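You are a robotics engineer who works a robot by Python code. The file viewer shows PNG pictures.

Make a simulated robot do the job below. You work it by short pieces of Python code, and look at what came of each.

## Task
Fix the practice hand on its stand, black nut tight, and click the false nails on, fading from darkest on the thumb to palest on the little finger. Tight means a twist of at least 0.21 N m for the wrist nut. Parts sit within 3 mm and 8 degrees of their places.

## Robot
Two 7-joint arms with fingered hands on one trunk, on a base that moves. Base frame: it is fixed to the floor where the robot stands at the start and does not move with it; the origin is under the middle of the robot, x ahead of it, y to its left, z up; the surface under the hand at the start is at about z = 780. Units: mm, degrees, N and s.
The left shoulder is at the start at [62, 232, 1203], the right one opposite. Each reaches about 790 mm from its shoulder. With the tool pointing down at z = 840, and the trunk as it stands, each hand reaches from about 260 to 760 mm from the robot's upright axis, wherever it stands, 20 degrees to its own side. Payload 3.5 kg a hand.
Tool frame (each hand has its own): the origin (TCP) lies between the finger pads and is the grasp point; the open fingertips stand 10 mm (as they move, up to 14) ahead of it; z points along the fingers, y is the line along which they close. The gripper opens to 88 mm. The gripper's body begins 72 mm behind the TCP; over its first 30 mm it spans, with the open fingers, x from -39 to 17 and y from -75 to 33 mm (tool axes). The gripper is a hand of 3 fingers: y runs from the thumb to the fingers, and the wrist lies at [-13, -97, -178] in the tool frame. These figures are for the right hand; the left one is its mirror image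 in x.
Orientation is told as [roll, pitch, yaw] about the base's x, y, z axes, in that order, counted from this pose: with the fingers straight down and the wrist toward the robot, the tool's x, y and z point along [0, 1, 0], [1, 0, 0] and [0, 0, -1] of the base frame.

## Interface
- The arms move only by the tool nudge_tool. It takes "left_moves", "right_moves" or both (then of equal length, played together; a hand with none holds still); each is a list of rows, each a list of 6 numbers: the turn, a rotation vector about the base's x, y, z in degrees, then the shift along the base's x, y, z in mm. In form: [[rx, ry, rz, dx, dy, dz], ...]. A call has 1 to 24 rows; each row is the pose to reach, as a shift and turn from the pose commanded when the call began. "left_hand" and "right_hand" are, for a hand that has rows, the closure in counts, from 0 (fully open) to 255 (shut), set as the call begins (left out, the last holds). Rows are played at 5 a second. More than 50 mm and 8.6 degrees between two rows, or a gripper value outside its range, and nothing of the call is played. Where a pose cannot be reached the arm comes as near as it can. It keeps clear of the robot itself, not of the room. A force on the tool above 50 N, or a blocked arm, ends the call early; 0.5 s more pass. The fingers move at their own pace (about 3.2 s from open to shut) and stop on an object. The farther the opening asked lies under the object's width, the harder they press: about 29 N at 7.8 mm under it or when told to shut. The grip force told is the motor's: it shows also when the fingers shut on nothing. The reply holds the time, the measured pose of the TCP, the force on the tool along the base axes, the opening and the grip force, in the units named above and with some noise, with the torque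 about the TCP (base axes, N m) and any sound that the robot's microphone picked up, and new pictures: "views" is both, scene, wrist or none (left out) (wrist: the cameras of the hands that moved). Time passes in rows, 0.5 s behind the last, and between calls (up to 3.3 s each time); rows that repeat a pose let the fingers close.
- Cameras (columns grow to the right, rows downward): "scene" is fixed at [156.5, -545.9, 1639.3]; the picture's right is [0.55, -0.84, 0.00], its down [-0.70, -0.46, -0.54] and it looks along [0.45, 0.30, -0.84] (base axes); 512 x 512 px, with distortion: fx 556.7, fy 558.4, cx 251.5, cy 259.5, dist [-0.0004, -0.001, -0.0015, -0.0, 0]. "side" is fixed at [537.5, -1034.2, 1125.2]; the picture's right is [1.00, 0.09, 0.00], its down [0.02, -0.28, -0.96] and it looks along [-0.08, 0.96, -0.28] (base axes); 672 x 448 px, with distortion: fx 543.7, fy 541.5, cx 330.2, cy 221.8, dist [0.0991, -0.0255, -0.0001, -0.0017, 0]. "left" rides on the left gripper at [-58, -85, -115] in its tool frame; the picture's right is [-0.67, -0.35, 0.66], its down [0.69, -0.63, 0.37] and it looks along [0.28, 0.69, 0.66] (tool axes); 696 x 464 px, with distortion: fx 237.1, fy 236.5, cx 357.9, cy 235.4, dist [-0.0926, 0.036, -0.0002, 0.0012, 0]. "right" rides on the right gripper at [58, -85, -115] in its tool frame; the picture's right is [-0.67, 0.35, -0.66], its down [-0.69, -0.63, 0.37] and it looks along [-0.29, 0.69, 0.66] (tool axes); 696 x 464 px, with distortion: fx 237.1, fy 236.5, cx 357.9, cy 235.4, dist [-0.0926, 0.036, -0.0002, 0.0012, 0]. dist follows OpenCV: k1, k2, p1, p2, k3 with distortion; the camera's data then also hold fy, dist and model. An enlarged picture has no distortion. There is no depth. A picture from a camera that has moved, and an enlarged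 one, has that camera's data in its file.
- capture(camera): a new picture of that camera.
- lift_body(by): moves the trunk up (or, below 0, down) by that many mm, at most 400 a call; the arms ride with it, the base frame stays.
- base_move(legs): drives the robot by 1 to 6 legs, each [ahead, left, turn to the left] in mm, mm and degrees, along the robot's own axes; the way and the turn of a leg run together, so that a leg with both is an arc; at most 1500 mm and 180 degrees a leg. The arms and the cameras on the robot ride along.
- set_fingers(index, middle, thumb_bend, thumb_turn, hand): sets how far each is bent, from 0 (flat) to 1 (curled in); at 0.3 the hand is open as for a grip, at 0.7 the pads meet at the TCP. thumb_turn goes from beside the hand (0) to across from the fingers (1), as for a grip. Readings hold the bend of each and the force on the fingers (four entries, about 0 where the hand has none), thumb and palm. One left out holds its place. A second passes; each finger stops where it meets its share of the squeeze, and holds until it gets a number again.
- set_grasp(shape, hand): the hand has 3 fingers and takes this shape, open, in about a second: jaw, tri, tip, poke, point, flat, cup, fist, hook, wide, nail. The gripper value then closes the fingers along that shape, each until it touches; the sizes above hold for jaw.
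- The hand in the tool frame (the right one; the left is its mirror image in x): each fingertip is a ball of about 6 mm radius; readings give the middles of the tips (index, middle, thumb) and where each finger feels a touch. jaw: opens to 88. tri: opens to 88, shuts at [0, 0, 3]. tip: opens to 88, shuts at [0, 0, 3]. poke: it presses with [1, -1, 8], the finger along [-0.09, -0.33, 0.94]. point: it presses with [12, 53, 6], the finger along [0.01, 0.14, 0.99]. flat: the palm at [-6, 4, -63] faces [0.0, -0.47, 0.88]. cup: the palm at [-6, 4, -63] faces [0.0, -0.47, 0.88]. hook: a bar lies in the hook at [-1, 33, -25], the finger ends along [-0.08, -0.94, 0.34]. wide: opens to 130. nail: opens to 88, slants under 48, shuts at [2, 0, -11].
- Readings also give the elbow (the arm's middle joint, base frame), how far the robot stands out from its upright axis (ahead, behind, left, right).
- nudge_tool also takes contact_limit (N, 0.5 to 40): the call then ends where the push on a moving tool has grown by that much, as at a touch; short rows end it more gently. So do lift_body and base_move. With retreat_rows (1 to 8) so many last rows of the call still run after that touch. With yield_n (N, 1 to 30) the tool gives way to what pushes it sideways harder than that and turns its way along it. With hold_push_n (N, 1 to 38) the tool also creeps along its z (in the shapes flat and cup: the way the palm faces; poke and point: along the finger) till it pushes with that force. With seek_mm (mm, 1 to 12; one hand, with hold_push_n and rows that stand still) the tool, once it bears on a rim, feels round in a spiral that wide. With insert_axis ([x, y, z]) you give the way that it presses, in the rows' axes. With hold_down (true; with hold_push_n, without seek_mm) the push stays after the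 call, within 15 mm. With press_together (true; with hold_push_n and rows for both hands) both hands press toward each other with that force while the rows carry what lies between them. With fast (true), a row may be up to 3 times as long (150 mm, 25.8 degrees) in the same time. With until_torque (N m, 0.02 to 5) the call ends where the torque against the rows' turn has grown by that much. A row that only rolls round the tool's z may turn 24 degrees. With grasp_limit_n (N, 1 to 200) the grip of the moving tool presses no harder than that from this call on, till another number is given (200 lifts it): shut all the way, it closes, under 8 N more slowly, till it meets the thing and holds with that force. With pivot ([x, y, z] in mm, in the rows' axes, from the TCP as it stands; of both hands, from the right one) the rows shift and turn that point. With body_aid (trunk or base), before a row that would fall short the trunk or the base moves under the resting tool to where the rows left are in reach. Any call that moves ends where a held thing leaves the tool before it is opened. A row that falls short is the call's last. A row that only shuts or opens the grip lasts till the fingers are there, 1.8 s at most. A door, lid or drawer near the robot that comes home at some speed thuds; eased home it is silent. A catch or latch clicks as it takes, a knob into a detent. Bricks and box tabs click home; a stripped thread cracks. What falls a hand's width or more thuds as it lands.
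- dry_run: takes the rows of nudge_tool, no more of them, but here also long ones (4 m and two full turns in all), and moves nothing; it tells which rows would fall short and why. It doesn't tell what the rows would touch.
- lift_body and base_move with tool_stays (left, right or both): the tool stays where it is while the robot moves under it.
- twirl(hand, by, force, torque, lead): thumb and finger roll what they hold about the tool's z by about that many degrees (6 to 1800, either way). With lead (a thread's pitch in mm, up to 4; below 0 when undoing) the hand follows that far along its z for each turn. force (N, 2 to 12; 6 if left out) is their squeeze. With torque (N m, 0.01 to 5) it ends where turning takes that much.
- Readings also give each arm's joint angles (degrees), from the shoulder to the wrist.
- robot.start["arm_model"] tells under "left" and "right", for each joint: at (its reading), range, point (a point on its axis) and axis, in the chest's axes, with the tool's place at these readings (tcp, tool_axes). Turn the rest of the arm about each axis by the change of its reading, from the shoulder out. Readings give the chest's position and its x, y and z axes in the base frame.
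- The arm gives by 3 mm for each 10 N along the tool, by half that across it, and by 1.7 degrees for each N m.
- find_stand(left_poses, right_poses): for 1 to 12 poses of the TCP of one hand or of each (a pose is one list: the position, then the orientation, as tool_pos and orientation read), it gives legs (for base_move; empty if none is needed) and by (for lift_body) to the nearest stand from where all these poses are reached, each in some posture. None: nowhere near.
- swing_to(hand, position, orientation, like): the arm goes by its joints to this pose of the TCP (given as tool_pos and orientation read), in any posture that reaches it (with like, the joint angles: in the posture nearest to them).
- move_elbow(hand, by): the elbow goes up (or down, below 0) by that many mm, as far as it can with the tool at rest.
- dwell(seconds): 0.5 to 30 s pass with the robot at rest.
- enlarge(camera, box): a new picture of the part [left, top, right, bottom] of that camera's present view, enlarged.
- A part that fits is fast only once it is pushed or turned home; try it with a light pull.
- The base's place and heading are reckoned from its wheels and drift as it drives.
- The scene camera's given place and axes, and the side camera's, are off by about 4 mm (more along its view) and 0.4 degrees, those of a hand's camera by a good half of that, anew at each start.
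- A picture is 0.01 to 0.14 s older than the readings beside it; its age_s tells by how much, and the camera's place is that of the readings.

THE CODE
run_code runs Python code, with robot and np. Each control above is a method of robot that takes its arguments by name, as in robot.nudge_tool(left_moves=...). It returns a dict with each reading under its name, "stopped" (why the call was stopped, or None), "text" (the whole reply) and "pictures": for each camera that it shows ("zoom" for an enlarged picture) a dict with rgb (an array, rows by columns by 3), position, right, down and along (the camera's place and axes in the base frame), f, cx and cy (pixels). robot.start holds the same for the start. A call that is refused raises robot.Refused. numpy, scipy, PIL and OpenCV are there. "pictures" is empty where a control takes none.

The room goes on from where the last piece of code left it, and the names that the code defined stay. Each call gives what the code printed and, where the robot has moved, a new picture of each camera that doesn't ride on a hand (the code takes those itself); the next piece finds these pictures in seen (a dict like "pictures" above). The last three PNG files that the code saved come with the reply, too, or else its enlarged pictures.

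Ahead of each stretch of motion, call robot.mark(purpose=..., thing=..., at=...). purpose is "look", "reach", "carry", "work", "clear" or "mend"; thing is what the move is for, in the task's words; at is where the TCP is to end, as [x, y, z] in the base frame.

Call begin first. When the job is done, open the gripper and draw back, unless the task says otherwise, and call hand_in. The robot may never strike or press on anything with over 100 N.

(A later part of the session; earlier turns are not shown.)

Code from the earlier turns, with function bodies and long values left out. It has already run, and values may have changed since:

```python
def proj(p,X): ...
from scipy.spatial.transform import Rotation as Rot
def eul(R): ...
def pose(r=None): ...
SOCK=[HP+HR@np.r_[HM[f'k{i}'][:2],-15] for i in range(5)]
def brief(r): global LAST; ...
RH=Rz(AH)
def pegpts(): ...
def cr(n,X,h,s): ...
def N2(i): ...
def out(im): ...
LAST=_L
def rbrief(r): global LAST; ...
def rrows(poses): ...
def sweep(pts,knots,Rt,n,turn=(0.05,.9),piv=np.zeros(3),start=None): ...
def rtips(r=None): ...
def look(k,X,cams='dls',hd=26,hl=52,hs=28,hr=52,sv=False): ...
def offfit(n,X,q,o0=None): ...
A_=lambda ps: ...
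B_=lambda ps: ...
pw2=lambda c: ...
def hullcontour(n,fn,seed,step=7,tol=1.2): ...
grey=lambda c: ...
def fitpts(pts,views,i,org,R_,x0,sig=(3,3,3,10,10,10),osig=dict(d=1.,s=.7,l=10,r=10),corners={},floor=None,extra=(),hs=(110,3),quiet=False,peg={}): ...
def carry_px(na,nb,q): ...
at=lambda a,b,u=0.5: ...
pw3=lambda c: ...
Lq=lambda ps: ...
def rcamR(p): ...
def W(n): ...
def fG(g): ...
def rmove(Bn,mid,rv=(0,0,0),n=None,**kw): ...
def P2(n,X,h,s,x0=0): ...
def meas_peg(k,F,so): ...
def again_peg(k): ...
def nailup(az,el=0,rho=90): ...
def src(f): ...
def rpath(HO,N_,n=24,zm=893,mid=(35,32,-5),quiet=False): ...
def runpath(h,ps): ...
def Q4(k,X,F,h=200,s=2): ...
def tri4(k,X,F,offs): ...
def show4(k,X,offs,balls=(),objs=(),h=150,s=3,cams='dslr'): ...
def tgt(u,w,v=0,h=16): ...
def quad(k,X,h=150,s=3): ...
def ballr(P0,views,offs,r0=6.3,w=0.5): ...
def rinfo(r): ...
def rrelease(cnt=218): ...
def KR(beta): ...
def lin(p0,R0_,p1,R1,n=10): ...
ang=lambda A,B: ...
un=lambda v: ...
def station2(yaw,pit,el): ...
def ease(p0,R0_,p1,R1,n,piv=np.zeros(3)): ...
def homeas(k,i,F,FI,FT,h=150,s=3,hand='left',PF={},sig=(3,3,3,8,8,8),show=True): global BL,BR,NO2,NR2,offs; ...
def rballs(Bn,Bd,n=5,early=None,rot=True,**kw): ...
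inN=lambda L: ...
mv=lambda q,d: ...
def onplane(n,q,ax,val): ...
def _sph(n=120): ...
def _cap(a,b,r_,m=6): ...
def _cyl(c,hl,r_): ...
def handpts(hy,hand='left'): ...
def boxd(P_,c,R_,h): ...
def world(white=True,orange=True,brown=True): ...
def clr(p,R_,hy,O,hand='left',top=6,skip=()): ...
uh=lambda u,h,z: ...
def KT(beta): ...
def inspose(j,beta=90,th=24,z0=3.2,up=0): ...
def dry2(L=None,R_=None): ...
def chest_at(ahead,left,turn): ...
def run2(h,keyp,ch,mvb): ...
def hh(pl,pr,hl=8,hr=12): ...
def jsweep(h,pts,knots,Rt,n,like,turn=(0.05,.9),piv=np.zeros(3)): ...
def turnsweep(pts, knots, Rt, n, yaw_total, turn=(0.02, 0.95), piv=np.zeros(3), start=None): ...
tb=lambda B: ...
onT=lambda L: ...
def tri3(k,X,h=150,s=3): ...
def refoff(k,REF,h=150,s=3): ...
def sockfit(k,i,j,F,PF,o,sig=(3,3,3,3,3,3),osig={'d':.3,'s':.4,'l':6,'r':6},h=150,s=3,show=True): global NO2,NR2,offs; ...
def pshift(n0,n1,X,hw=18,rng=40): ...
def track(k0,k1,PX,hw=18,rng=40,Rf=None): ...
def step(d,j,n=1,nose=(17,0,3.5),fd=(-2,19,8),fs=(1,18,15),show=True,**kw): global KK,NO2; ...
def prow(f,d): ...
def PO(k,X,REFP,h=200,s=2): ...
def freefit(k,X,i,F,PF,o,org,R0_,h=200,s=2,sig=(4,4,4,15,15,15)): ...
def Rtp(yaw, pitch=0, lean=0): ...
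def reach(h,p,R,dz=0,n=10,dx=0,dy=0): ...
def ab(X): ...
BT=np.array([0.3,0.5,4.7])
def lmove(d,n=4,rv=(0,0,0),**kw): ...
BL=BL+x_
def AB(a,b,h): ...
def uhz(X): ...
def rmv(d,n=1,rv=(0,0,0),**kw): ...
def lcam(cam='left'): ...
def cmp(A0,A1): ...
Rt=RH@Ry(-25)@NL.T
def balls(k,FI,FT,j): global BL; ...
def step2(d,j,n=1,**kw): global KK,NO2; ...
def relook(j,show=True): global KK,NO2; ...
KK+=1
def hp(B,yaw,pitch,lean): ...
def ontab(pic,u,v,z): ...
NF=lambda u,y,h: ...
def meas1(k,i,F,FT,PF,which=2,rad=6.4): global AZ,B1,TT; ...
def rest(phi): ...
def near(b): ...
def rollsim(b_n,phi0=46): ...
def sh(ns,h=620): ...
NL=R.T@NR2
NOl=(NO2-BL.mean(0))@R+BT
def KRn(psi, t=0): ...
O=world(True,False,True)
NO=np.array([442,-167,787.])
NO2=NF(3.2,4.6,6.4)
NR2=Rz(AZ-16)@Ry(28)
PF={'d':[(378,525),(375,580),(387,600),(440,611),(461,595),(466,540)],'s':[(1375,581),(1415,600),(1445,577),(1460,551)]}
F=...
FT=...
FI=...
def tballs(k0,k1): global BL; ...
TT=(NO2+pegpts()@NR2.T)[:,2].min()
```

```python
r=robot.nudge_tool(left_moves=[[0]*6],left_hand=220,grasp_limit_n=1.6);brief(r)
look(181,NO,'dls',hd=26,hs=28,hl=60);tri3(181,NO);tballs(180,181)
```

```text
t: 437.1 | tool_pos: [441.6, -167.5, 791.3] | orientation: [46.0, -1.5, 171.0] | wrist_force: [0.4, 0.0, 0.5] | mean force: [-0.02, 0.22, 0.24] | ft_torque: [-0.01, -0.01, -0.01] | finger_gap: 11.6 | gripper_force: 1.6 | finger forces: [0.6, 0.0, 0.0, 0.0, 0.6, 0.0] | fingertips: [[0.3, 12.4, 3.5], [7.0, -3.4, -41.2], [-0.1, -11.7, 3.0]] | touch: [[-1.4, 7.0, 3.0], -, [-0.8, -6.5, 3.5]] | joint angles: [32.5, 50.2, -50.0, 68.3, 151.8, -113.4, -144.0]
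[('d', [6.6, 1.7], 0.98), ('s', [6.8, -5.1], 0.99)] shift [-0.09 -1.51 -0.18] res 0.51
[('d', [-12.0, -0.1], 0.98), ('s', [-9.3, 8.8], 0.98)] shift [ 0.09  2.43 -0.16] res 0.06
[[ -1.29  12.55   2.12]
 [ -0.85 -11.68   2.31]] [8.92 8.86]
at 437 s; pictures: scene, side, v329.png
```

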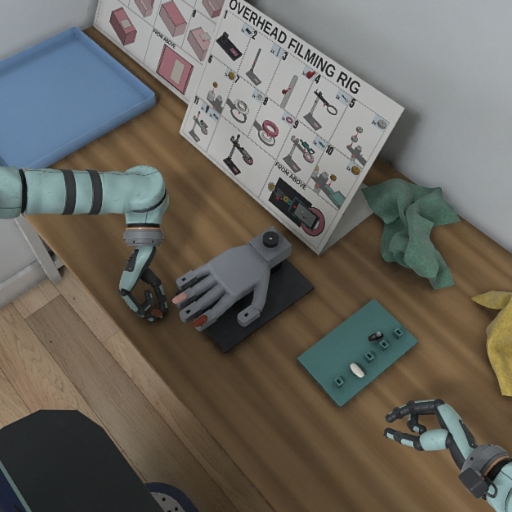

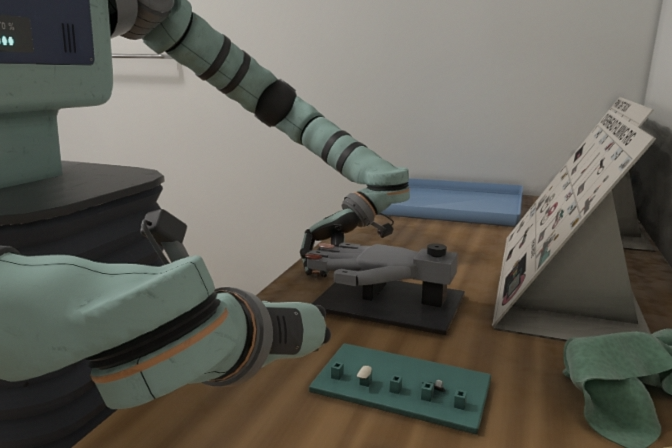

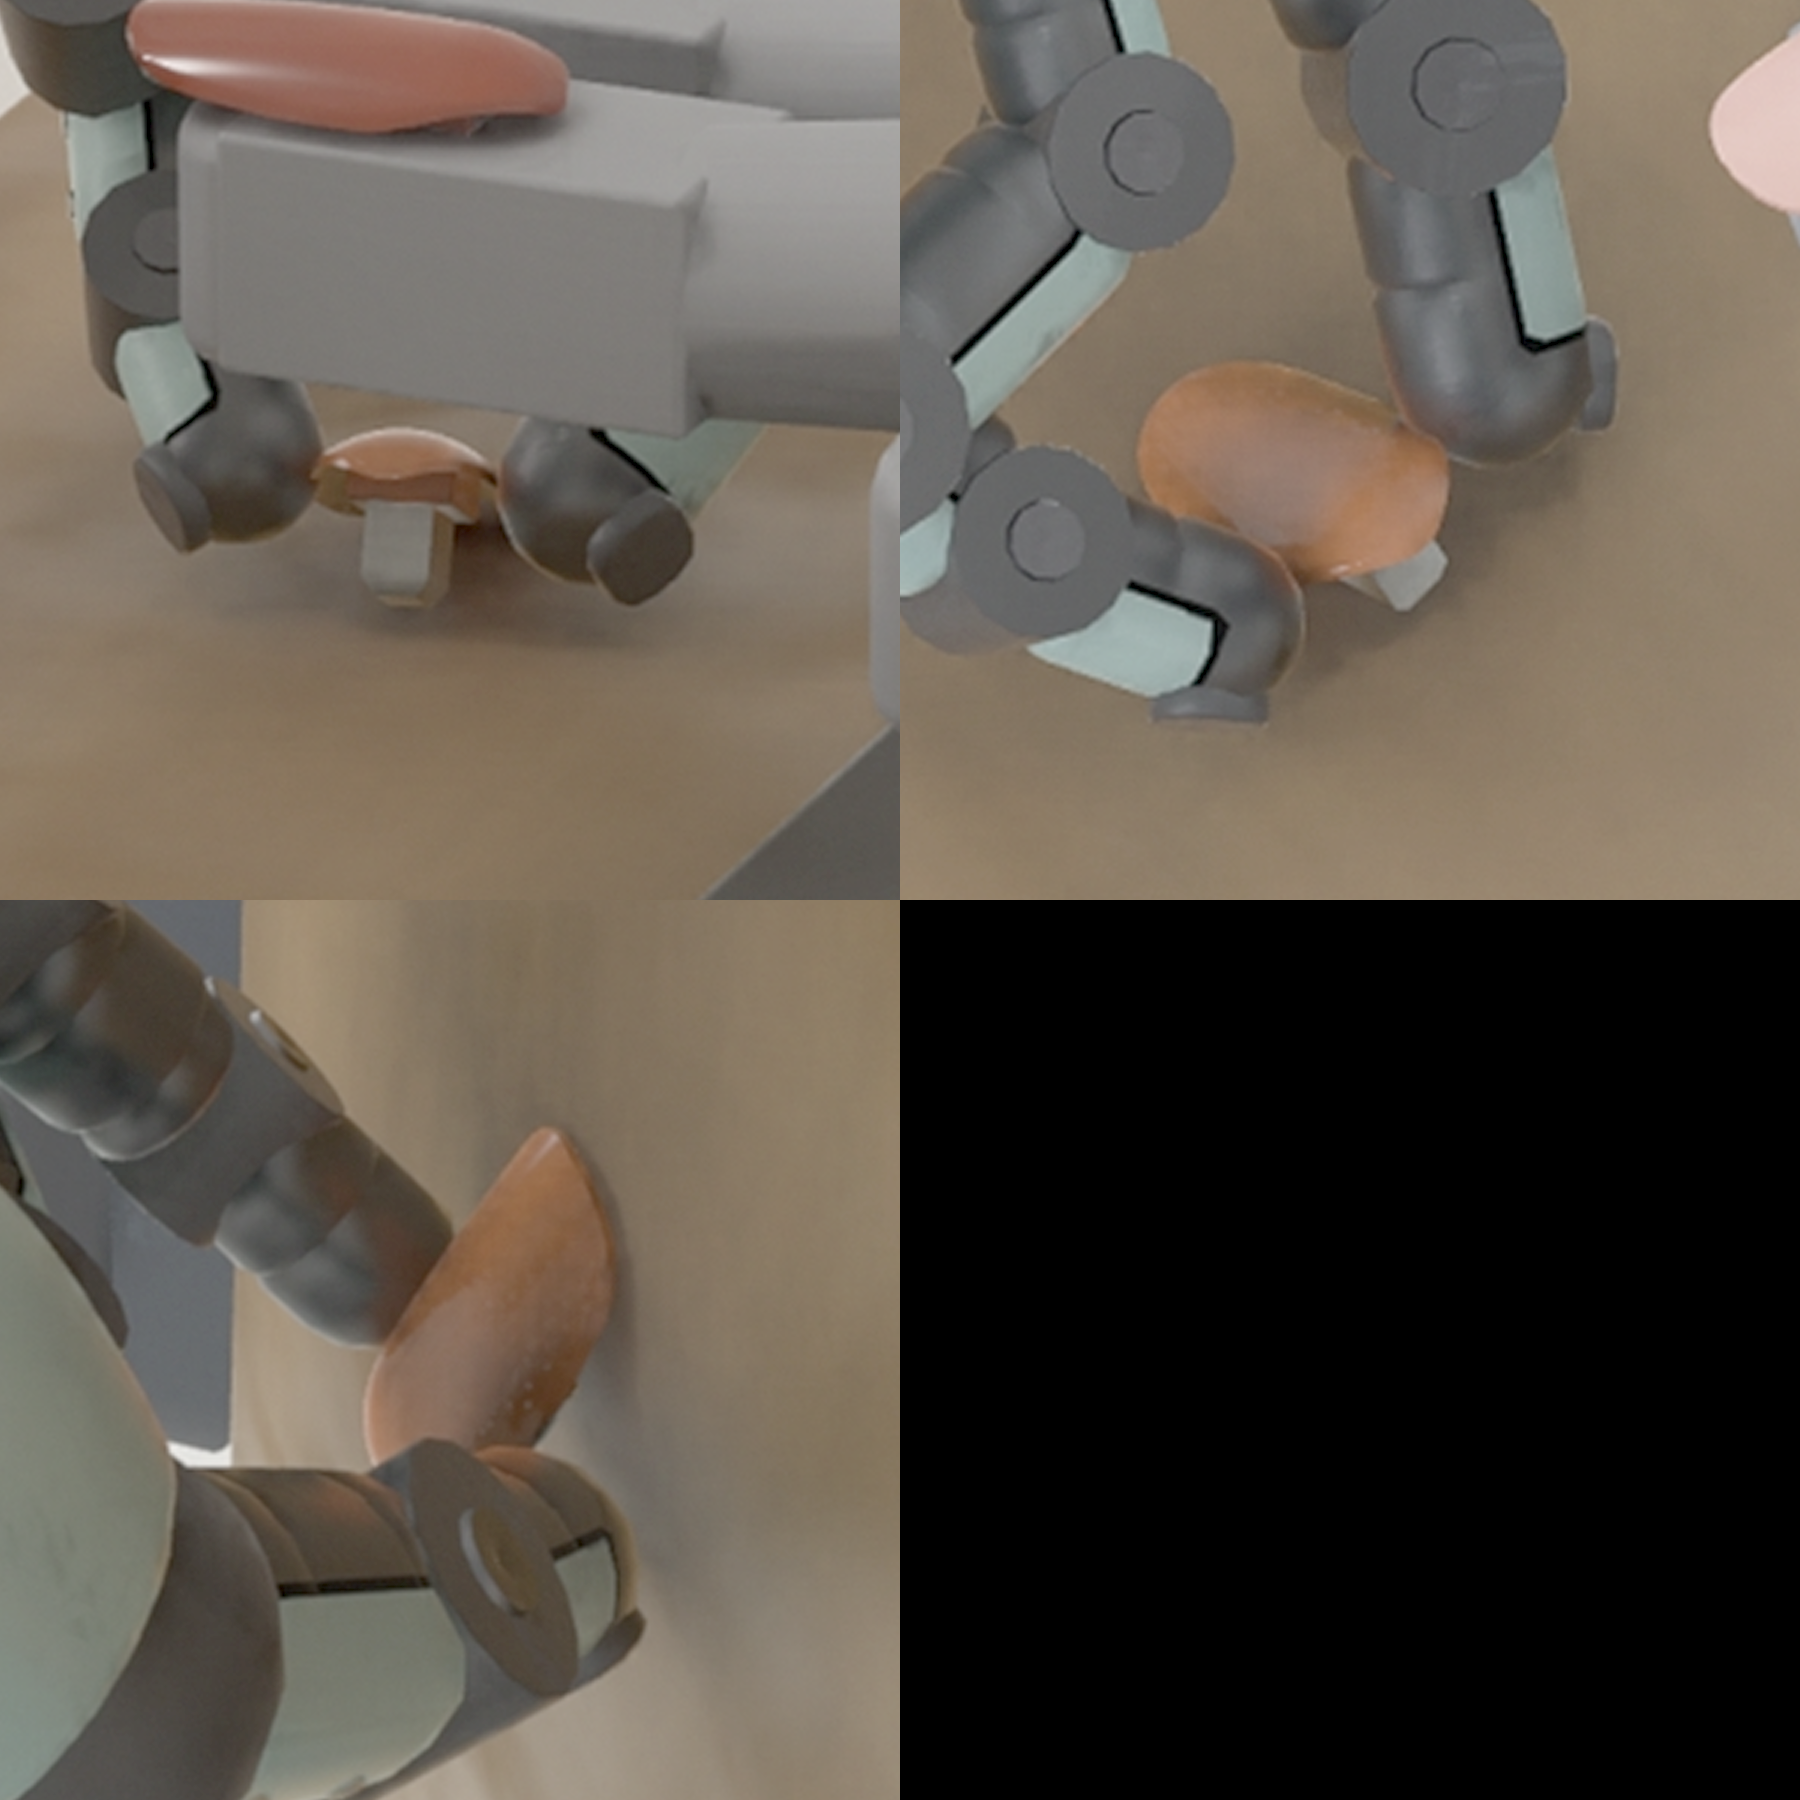

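```python
F={'d':[(316,470),(332,450),(365,432),(405,428),(450,437),(485,458),(325,505)],
's':[(1240,362),(1290,368),(1360,394),(1398,412),(1448,475),(1443,508),(1426,542),(1335,576),(1305,583),(1155,500),(1138,450),(1155,400),(1193,371)],
'l':[(549,1127),(574,1150),(602,1205),(614,1270),(603,1330),(570,1400),(540,1440),(372,1455),(365,1410),(381,1356),(425,1286),(484,1198),(525,1143)]}
PF={'d':[(364,522),(361,578),(373,598),(425,607),(446,590),(452,538)],'s':[(1365,591),(1403,611),(1433,587),(1448,561)]}
FT={'s':[(1398,408),(1421,438),(1458,459),(1508,463),(1548,446),(1573,421)],'l':[(510,1446),(560,1457),(600,1487),(629,1532),(638,1582)],'d':[(505,459),(497,494),(505,534),(533,568),(573,583)]}
FI={'s':[(1262,543),(1291,570),(1304,613),(1299,653),(1279,685)],'l':[(447,1217),(380,1346),(340,1343),(300,1320)],'d':[(306,415),(320,450),(315,495),(291,527),(254,542),(221,541)]}
homeas(181,0,F,FI,FT,PF=PF,sig=(1,1,1,3,3,3));print(NO2,Rot.from_matrix(NR2).as_euler('xyz',degrees=True))
def carryplan(j,way,knots,n,yaw_total,turn,hov=12):
    global NL,NOl,Rt
    p,R=pose(LAST);NL=R.T@NR2;NOl=(NO2-BL.mean(0))@R+BT;Rt=RH@NL.T;print('target ori',eul(Rt))
    o0=p+R@NOl;ps=turnsweep([w(o0) for w in way]+[SOCK[j]+[0,0,hov]],knots,Rt,n,yaw_total,turn=turn,piv=NOl,start=(p,R))
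    for (p_,R_) in ps:
        nn=p_+(NOl+np.r_[N2(0),pegpts()]@NL.T)@R_.T
        print((p_+R_@NOl).round(0),clr(p_,R_,12,O,top=2),'nail',min((round(boxd(nn,*b).min(),1),n_) for n_,b in O.items()))
    print(runpath('left',ps));print(max(ang(a[1],b[1]) for a,b in zip([(p,R)]+ps,ps)));print(dry2(ps))
    return ps,[np.r_[np.degrees(Rot.from_matrix(R_@R.T).as_rotvec()),p_-p].round(3).tolist() for p_,R_ in ps]
ps,rows=carryplan(2,[lambda o:o+[-1,3,20],lambda o:np.array([436,-172,850.]),lambda o:np.array([441,-203,872.]),lambda o:SOCK[2]+[-1,2,22]],[0,.14,.52,.72,.9,1],18,81,(0.15,.88))
```

```text
nail [-0.    0.88  0.12  0.26 -0.58  0.62] peg tip [ 0.06  0.91 -5.88] cost 23.3 {'d181_n': [-1.4, 1.8], 's181_n': [-0.3, 0.9], 'l181_n': [-5.3, 19.1]}
(np.float64(5.65), np.float64(0.25)) (np.float64(6.38), np.float64(0.31)) 
balls in nail [[ -1.1   11.8    2.05]
 [ -0.86 -12.49   2.32]] 
read [[ -4.64  10.9    1.7 ]
 [ -4.2  -13.2    1.62]]
balls in tool [[ -2.53  13.32   4.52]
 [ -2.62 -10.96   3.75]]
nail in left tool [-4.22  1.49  5.88] [ -1.05 -19.25   0.08]
nail in right tool [144.59 133.35 376.99] [  11.37 -101.08  110.05]
[ 439.83 -168.49  783.82] [ 0.63 26.94 82.1 ]
target ori [  19.05   -1.21 -108.5 ]
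[ 440. -170.  792.] [(8.8, 'tnail', 'table'), (10.5, 't0', 'table')] nail (np.float64(8.5), 'table')
[ 439. -169.  799.] [(15.5, 'tnail', 'table'), (17.2, 't0', 'table')] nail (np.float64(15.3), 'table')
[ 439. -168.  806.] [(20.6, 'tj', 'cap4'), (22.4, 'tnail', 'table')] nail (np.float64(22.2), 'table')
[ 439. -168.  813.] [(21.7, 'tj', 'cap4'), (23.8, 't1', 'cap4')] nail (np.float64(28.6), 'cap3')
[ 438. -168.  820.] [(23.5, 'tnail', 'f3'), (23.9, 'tj', 'cap4')] nail (np.float64(26.6), 'cap3')
[ 437. -169.  827.] [(23.1, 'tnail', 'f3'), (24.4, 'tnail', 'cap3')] nail (np.float64(25.4), 'pink')
[ 437. -169.  834.] [(24.2, 't0', 'pink'), (24.5, 'tnail', 'f3')] nail (np.float64(22.2), 'pink')
[ 436. -170.  841.] [(23.5, 't0', 'pink'), (25.7, 'tnail', 'pink')] nail (np.float64(20.7), 'pink')
[ 436. -172.  848.] [(23.8, 't0', 'pink'), (24.1, 'i0', 'pink')] nail (np.float64(19.8), 'pink')
[ 436. -175.  856.] [(21.7, 'i0', 'pink'), (22.7, 't0', 'pink')] nail (np.float64(19.1), 'pink')
[ 438. -186.  865.] [(19.2, 't0', 'pink'), (20.4, 'i0', 'pink')] nail (np.float64(15.9), 'pink')
[ 440. -198.  871.] [(18.2, 'tnail', 'pink'), (18.5, 't0', 'pink')] nail (np.float64(17.2), 'pink')
[ 442. -208.  872.] [(15.9, 'tnail', 'pink'), (18.0, 't0', 'pink')] nail (np.float64(16.8), 'pink')
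[ 445. -218.  870.] [(14.3, 'tnail', 'pink'), (16.6, 't0', 'pink')] nail (np.float64(17.1), 'pink')
[ 448. -225.  868.] [(12.1, 'tnail', 'pink'), (14.6, 't0', 'pink')] nail (np.float64(17.9), 'f2')
[ 449. -229.  866.] [(9.6, 'tnail', 'pink'), (12.5, 't0', 'pink')] nail (np.float64(15.3), 'f2')
[ 450. -230.  861.] [(5.6, 'tnail', 'pink'), (8.6, 'inail', 'red')] nail (np.float64(11.0), 'f2')
[ 450. -230.  856.] [(2.5, 'tnail', 'pink'), (4.6, 't0', 'pink')] nail (np.float64(6.0), 'f2')
err 0 minmg 13 endmg 28 zw 927 q [ 11.  49. -24. 116.  91. -72. -47.] elb [ 248.   96. 1020.] wr [ 438. -119. 1033.]
7.365179693148161
every row is in reach
at 437 s; pictures: scene, side, v330.png
```

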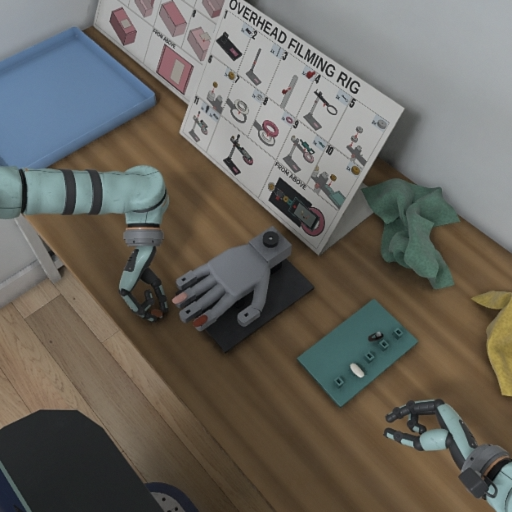

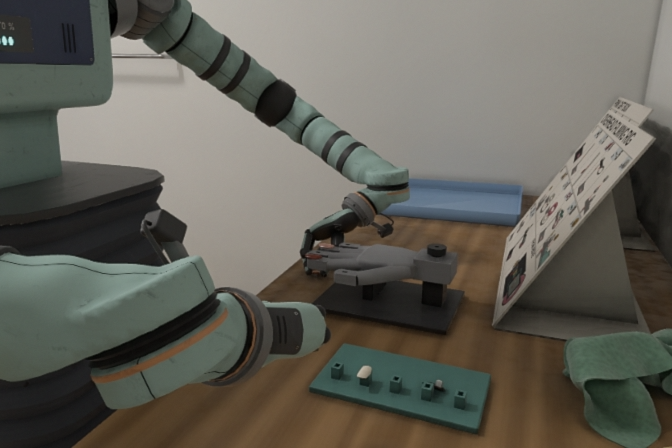

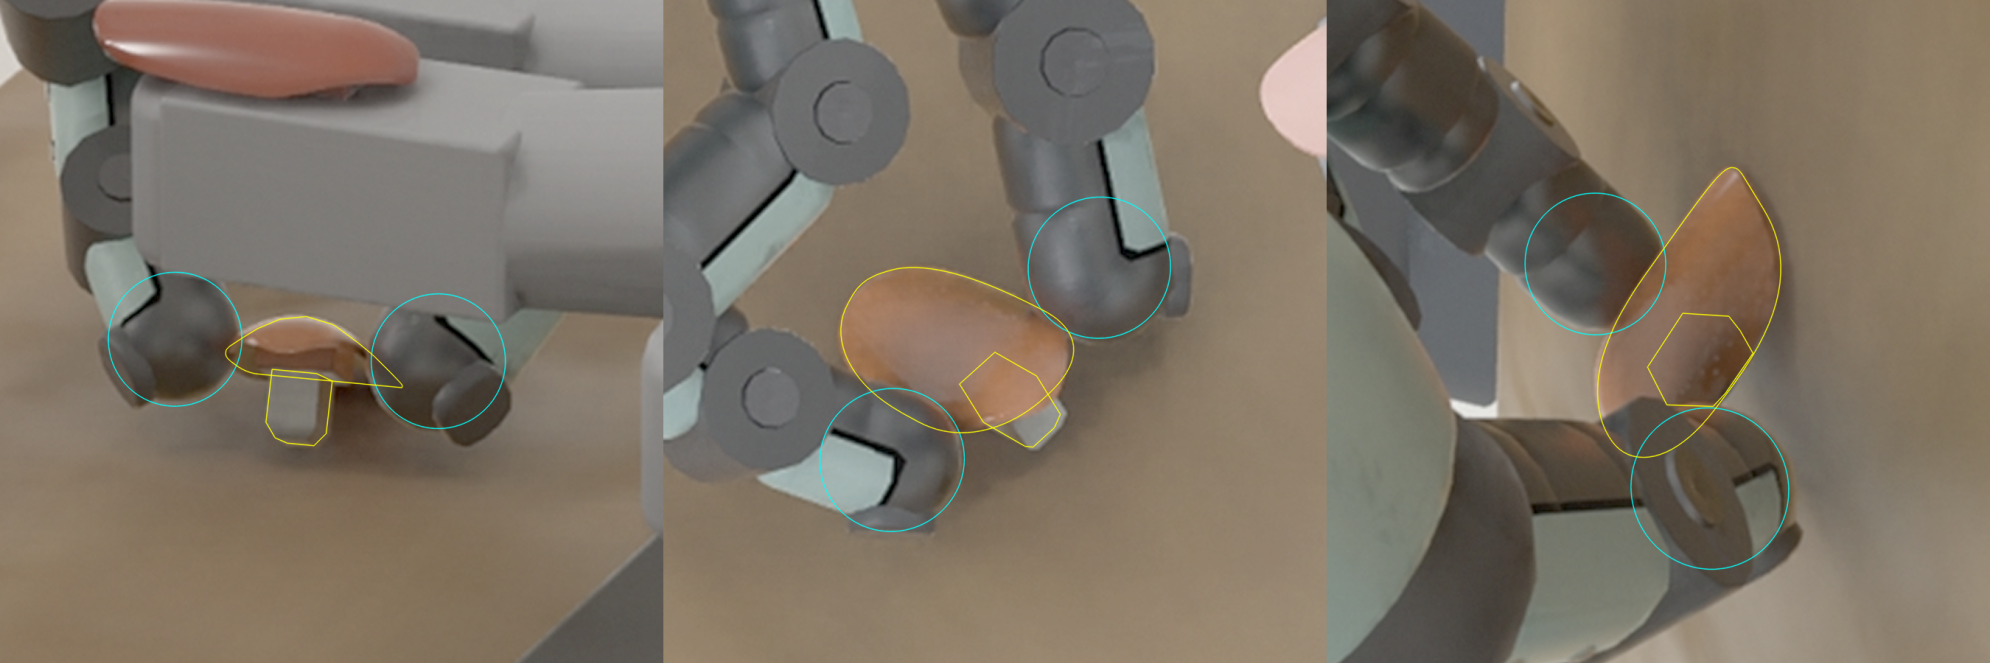

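```python
def relrows(ps,st):
    p,R=st;return [np.r_[np.degrees(Rot.from_matrix(R_@R.T).as_rotvec()),p_-p].round(3).tolist() for p_,R_ in ps]
robot.mark(purpose='carry',thing='orange false nail to the middle finger',at=(SOCK[2]+[0,0,3.8]-Rt@NOl).round(1).tolist())
r=robot.nudge_tool(left_moves=[(np.array(rows[0])*.35).tolist(),rows[0]]);brief(r)
ff=r['left_finger forces']
if min(ff[0],ff[4])>=0.4:
    r=robot.nudge_tool(left_moves=relrows(ps[1:],ps[0]));brief(r)
    p,R=pose(r);NO2=p+R@NOl;NR2=R@NL;NO=SOCK[2]+RH@[3,0,7]
look(182,NO,'dls',hd=24,hs=28,hl=60);tri3(182,NO)
```

```text
t: 438.0 | tool_pos: [442.6, -166.3, 798.9] | orientation: [46.0, -1.5, 171.0] | wrist_force: [0.2, -0.6, 0.3] | ft_torque: [-0.03, -0.02, 0.01] | finger_gap: 9.5 | gripper_force: 0.6 | finger forces: [0.8, 0.0, 0.0, 0.1, 1.0, 0.1] | fingertips: [[-0.3, 11.9, 4.2], [8.1, -2.1, -40.9], [-0.1, -11.7, 3.0]] | touch: [[-0.9, 7.2, 4.7], -, [-1.4, -6.3, 3.6]] | joint angles: [32.6, 51.2, -49.8, 69.8, 152.5, -113.5, -143.1]
t: 441.7 | tool_pos: [449.0, -230.4, 863.4] | orientation: [19.0, -1.4, -108.5] | wrist_force: [-0.3, -0.4, 0.3] | ft_torque: [0.01, 0.01, -0.01] | finger_gap: 8.6 | gripper_force: 0.1 | finger forces: [0.7, 0.0, 0.0, 0.1, 0.9, 0.0] | fingertips: [[-0.3, 11.9, 4.2], [8.1, -2.1, -40.9], [-0.1, -11.7, 3.0]] | touch: [[-1.0, 7.5, 4.8], -, [-1.5, -6.3, 4.8]] | joint angles: [27.1, 67.5, -50.7, 117.0, 91.2, -43.7, -47.9]
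at 442 s; pictures: scene, side, v331.png
```

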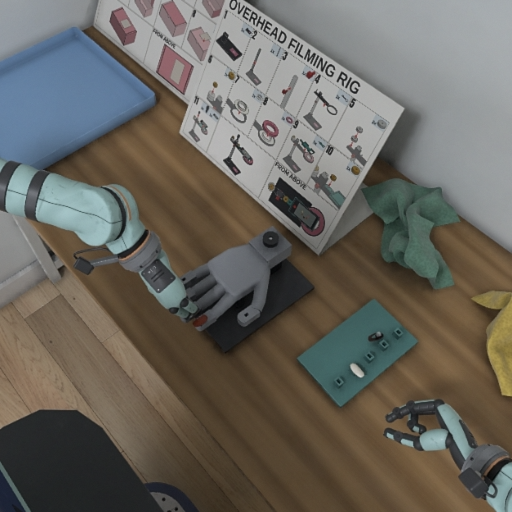

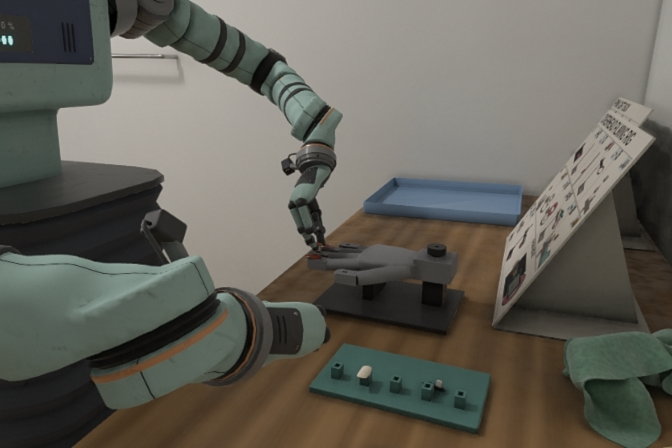

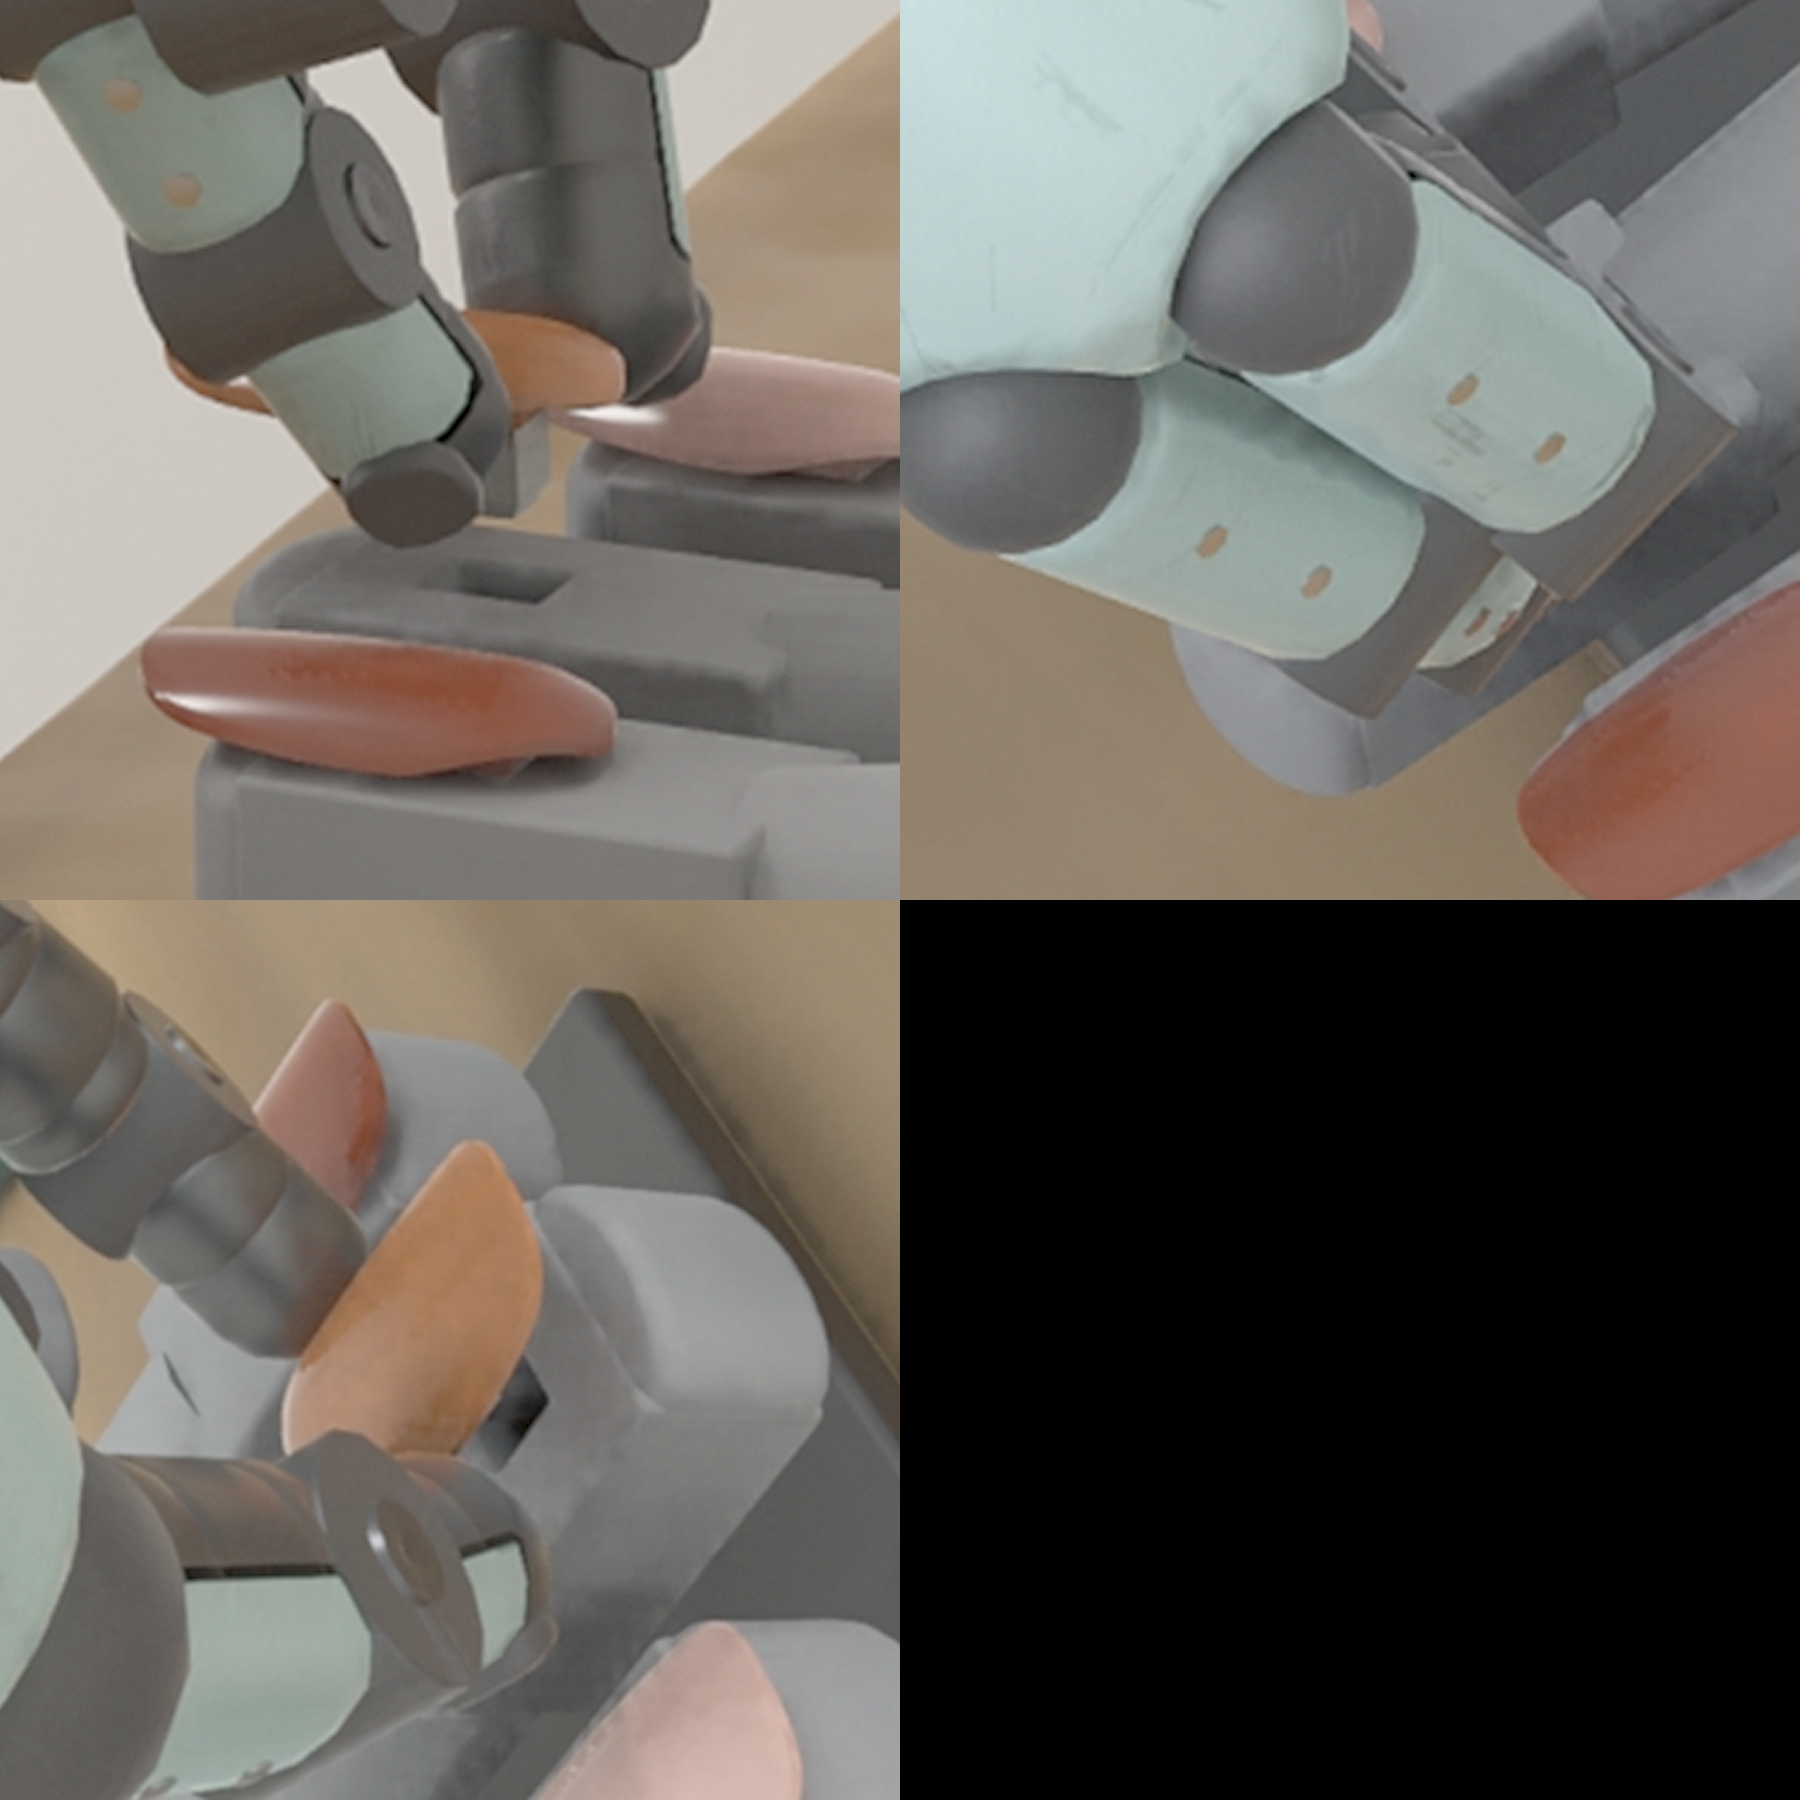

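```python
def big(k,X,cams='dl',h=75,s=6,marks=()):
    ims=[]
    for c in cams:
        n=f'{c}{k}_n';im=cr(n,X,h,s).copy();ims.append(im)
    return out(np.hstack(ims))
def bigq(k,X,c,q,cams='dl',h=75,s=6):
    n=f'{c}{k}_n';return P2(n,X,h,s)(np.array(q,float)-[2*h*s*cams.index(c),0])
XS=SOCK[2]+[0,0,4];big(182,XS)
```

```text
at 442 s; pictures: v332.png
```

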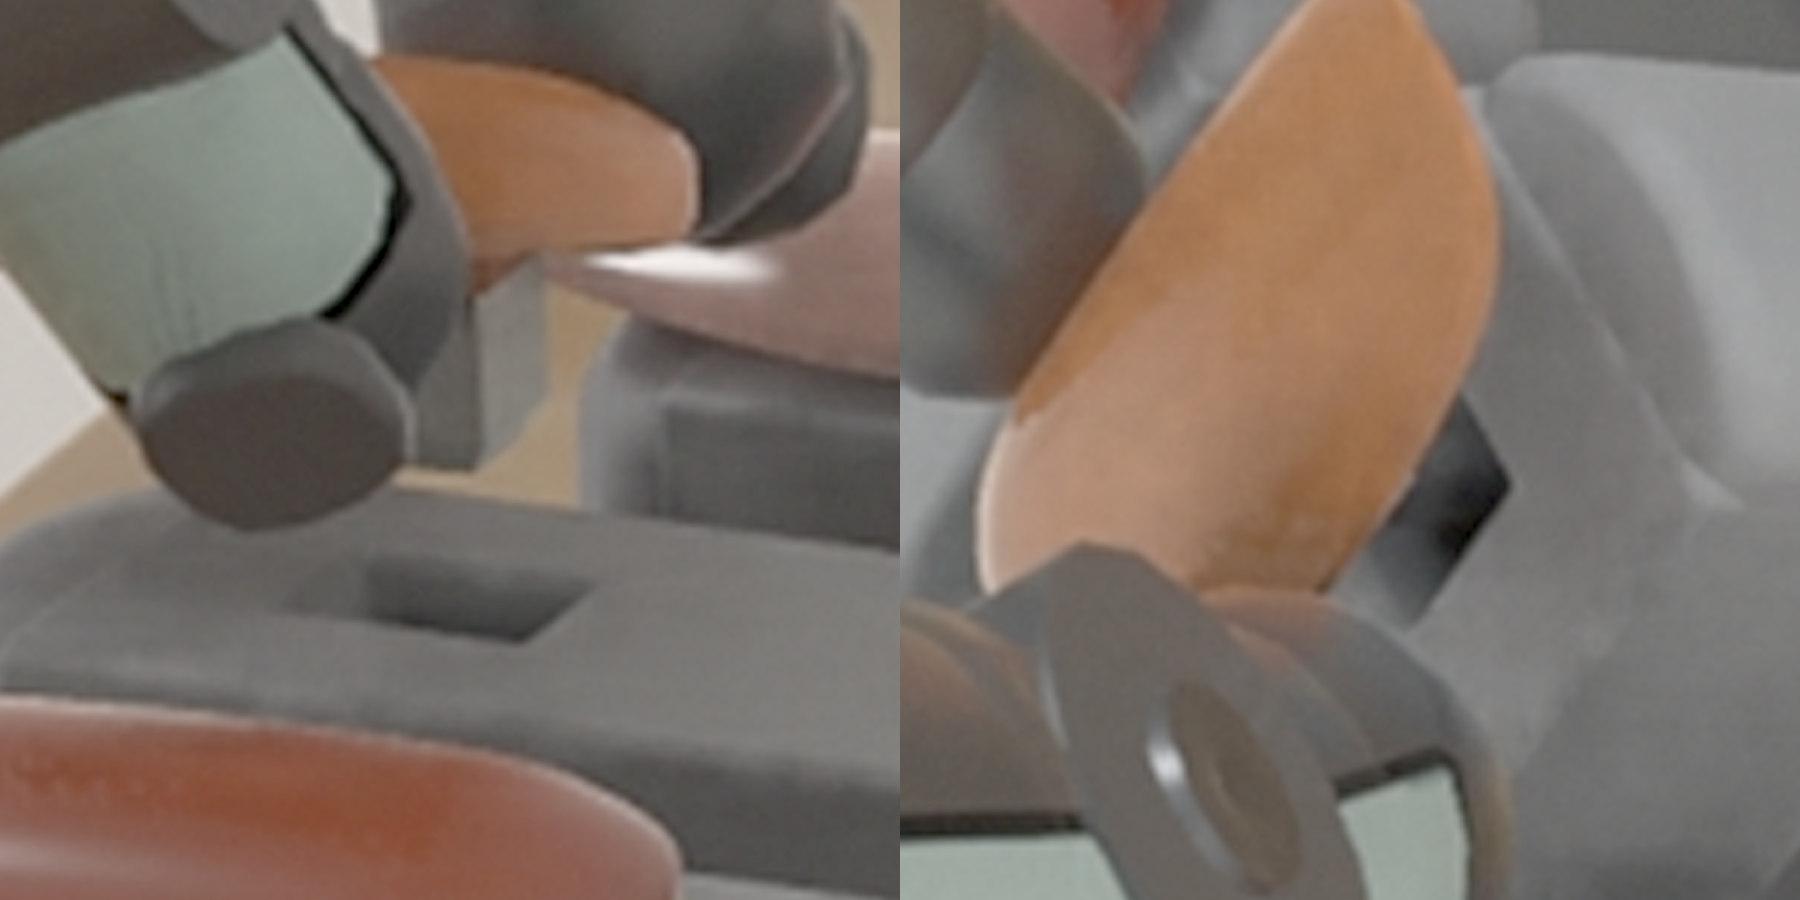

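```python
def refbig(k,X,j,REF,cams='dl'):
    o={}
    for c,L in REF.items():
        q=bigq(k,X,c,[a[0] for a in L],cams);d=q-proj(W(f'{c}{k}_n'),np.array([SOCK[j]+RH@[*a[1],0] for a in L]));o[c]=d.mean(0);print(c,d.mean(0),d.std(0))
    return o
OS=refbig(182,XS,2,{'d':[((527,645),(-3.6,2.5)),((600,579),(-3.6,-2.5)),((366,556),(3.6,-2.5))],'l':[((1513,486),(3.6,-2.5))]})
F={'d':[(470,310),(530,314),(580,328),(618,350),(627,380),(620,403),(560,408),(165,345),(178,378),(220,403),(262,413)],
'l':[(472,1139),(498,1160),(527,1215),(543,1275),(528,1335),(495,1400),(462,1448),(286,1445),(282,1415),(300,1362),(345,1292),(405,1208),(447,1155)]}
PF={'d':[(550,430),(551,475),(535,500),(513,518),(490,517)]}
sockfit(182,0,2,F,PF,OS,sig=(3,3,3,1.2,1.2,1.2),osig={'d':.3,'s':.4,'l':.5,'r':6})
```

```text
d [-0.47  1.72] [0.05 0.87]
l [-4.52  7.86] [0. 0.]
nail [ 1.17 -2.15 -2.54  0.22  2.22  1.  ] peg tip [ 0.93 -2.13 -8.54] cost 14.2 {'d182_n': [-0.5, 1.7], 'l182_n': [-4.5, 7.9]}
IN SOCKET origin [ 1.32 -0.68 10.03] peg tip [ 1.09 -0.64  4.04] rpy [0.41 2.17 1.01]
TCP [ 1.31 -1.15 17.93] nail in tool [-2.59  0.29  7.47]
at 442 s; pictures: v333.png
```

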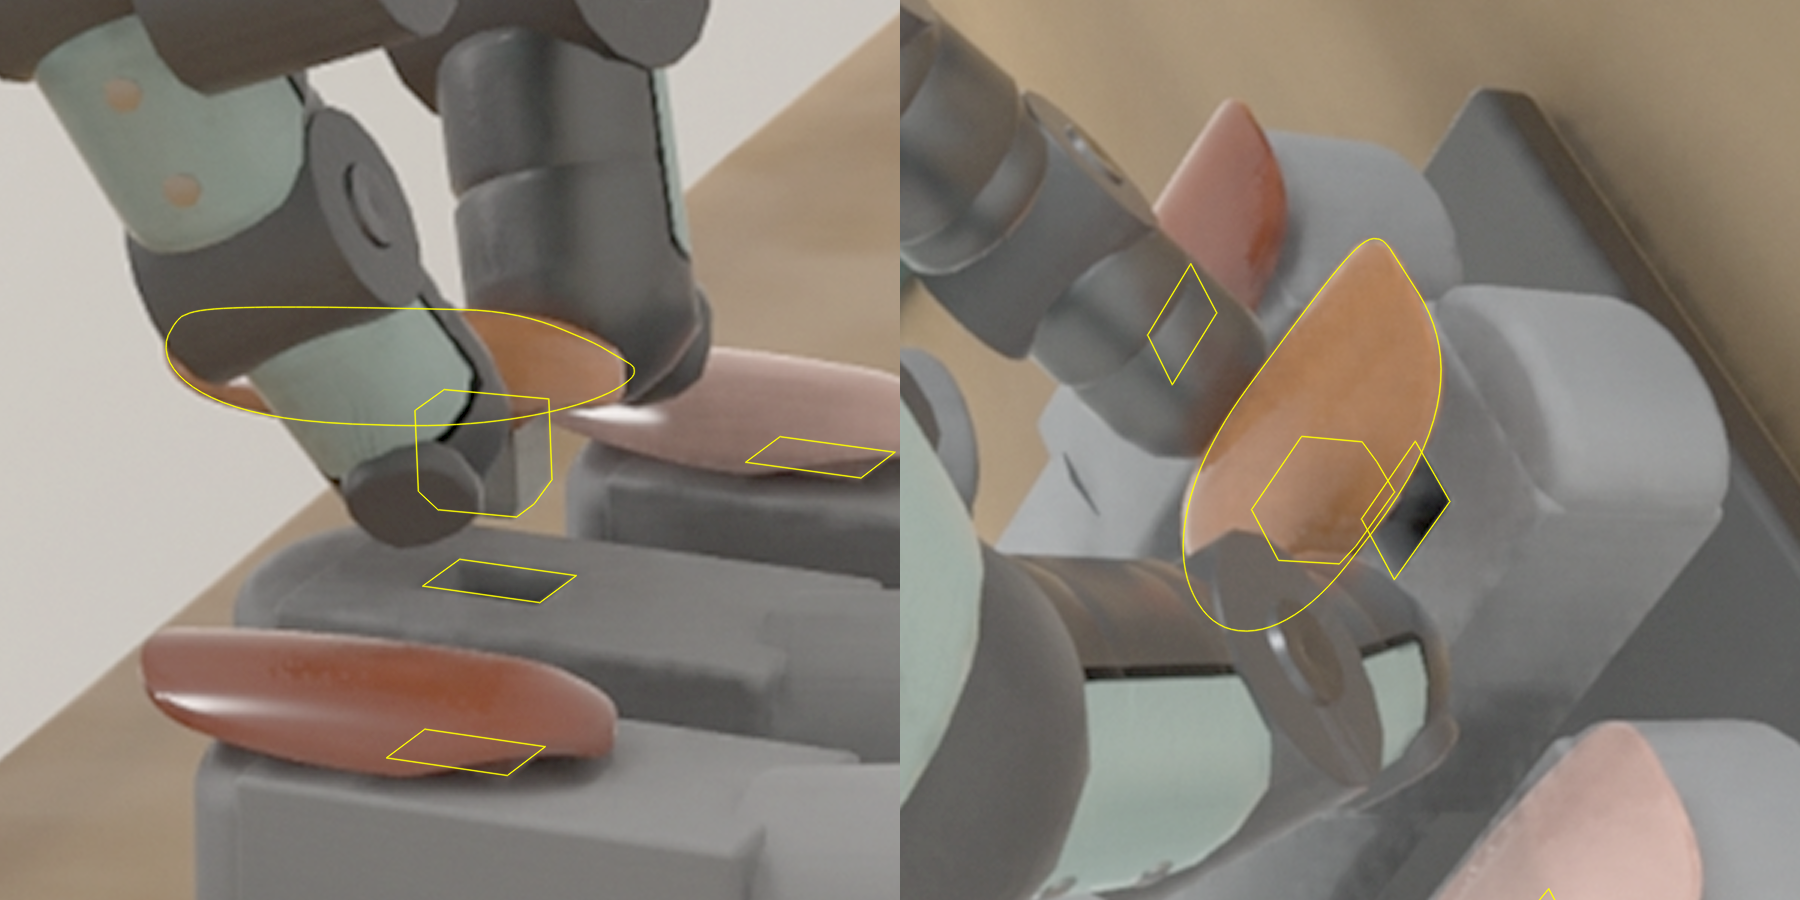

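```python
def step3(d,j,n=1,rv=(0,0,0),pd=(-6.5,0,0),pl=(17,3,2.5),fl=(9.5,-8.5,0),show=True,move=True,**kw):
    # small insertion step; nail tracked against the socket in the side and wrist pictures
    global KK,NO2,NR2
    if move: lmove(RH@np.array(d,float),n,RH@np.array(rv,float),**kw)
    look(KK+1,NO,'dls',hd=24,hs=28,hl=60);k0,k1=KK,KK+1;KK+=1
    Xd=NO2+RH@pd;Xl=NO2+RH@pl;Xf=SOCK[j]+RH@fl
    a,va=pshift(f'd{k0}_n',f'd{k1}_n',Xd,16,40);b,vb=pshift(f'l{k0}_n',f'l{k1}_n',Xl,20,45);c,vc=pshift(f'l{k0}_n',f'l{k1}_n',Xf,22,45)
    J=lambda n,X:(proj(W(n),X+np.eye(3))-proj(W(n),X)).T
    A=np.vstack([J(f'd{k1}_n',Xd),J(f'l{k1}_n',Xl)]);y=np.r_[a,b-c];x=np.linalg.lstsq(A,y,rcond=None)[0]
    NO2=NO2+x;NR2=Rot.from_rotvec(RH@np.radians(rv)).as_matrix()@NR2
    print('k',KK,'q',round(va,2),round(vb,2),round(vc,2),'res',np.abs(A@x-y).max().round(2),'shift',x@RH,'origin',(NO2-SOCK[j])@RH,'tip',(NO2-6*NR2[:,2]-SOCK[j])@RH)
    if show: big(KK,SOCK[j]+RH@[2,0,4],'dl',90,5)
KK=182;step3((-1.05,0.6,-3.0),2,n=2)
```

```text
t: 442.6 | tool_pos: [451.3, -230.8, 858.9] | orientation: [19.1, -1.3, -108.5] | wrist_force: [1.3, 0.8, 0.2] | ft_torque: [-0.01, -0.01, 0.02] | finger_gap: 8.6 | gripper_force: 0.5 | finger forces: [0.8, 0.0, 0.0, 0.0, 0.8, 0.0] | fingertips: [[-0.3, 11.9, 4.2], [8.1, -2.1, -40.9], [-0.1, -11.7, 3.0]] | touch: [[-1.3, 6.9, 5.1], -, [-0.6, -5.7, 4.4]] | joint angles: [27.1, 67.0, -50.9, 116.5, 91.1, -43.6, -48.3]
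k 183 q 0.38 0.91 0.98 res 0.37 shift [-0.2  -1.13 -1.06] origin [ 1.11 -1.81  8.97] tip [ 0.89 -1.77  2.98]
at 443 s; pictures: scene, side, v334.png
```

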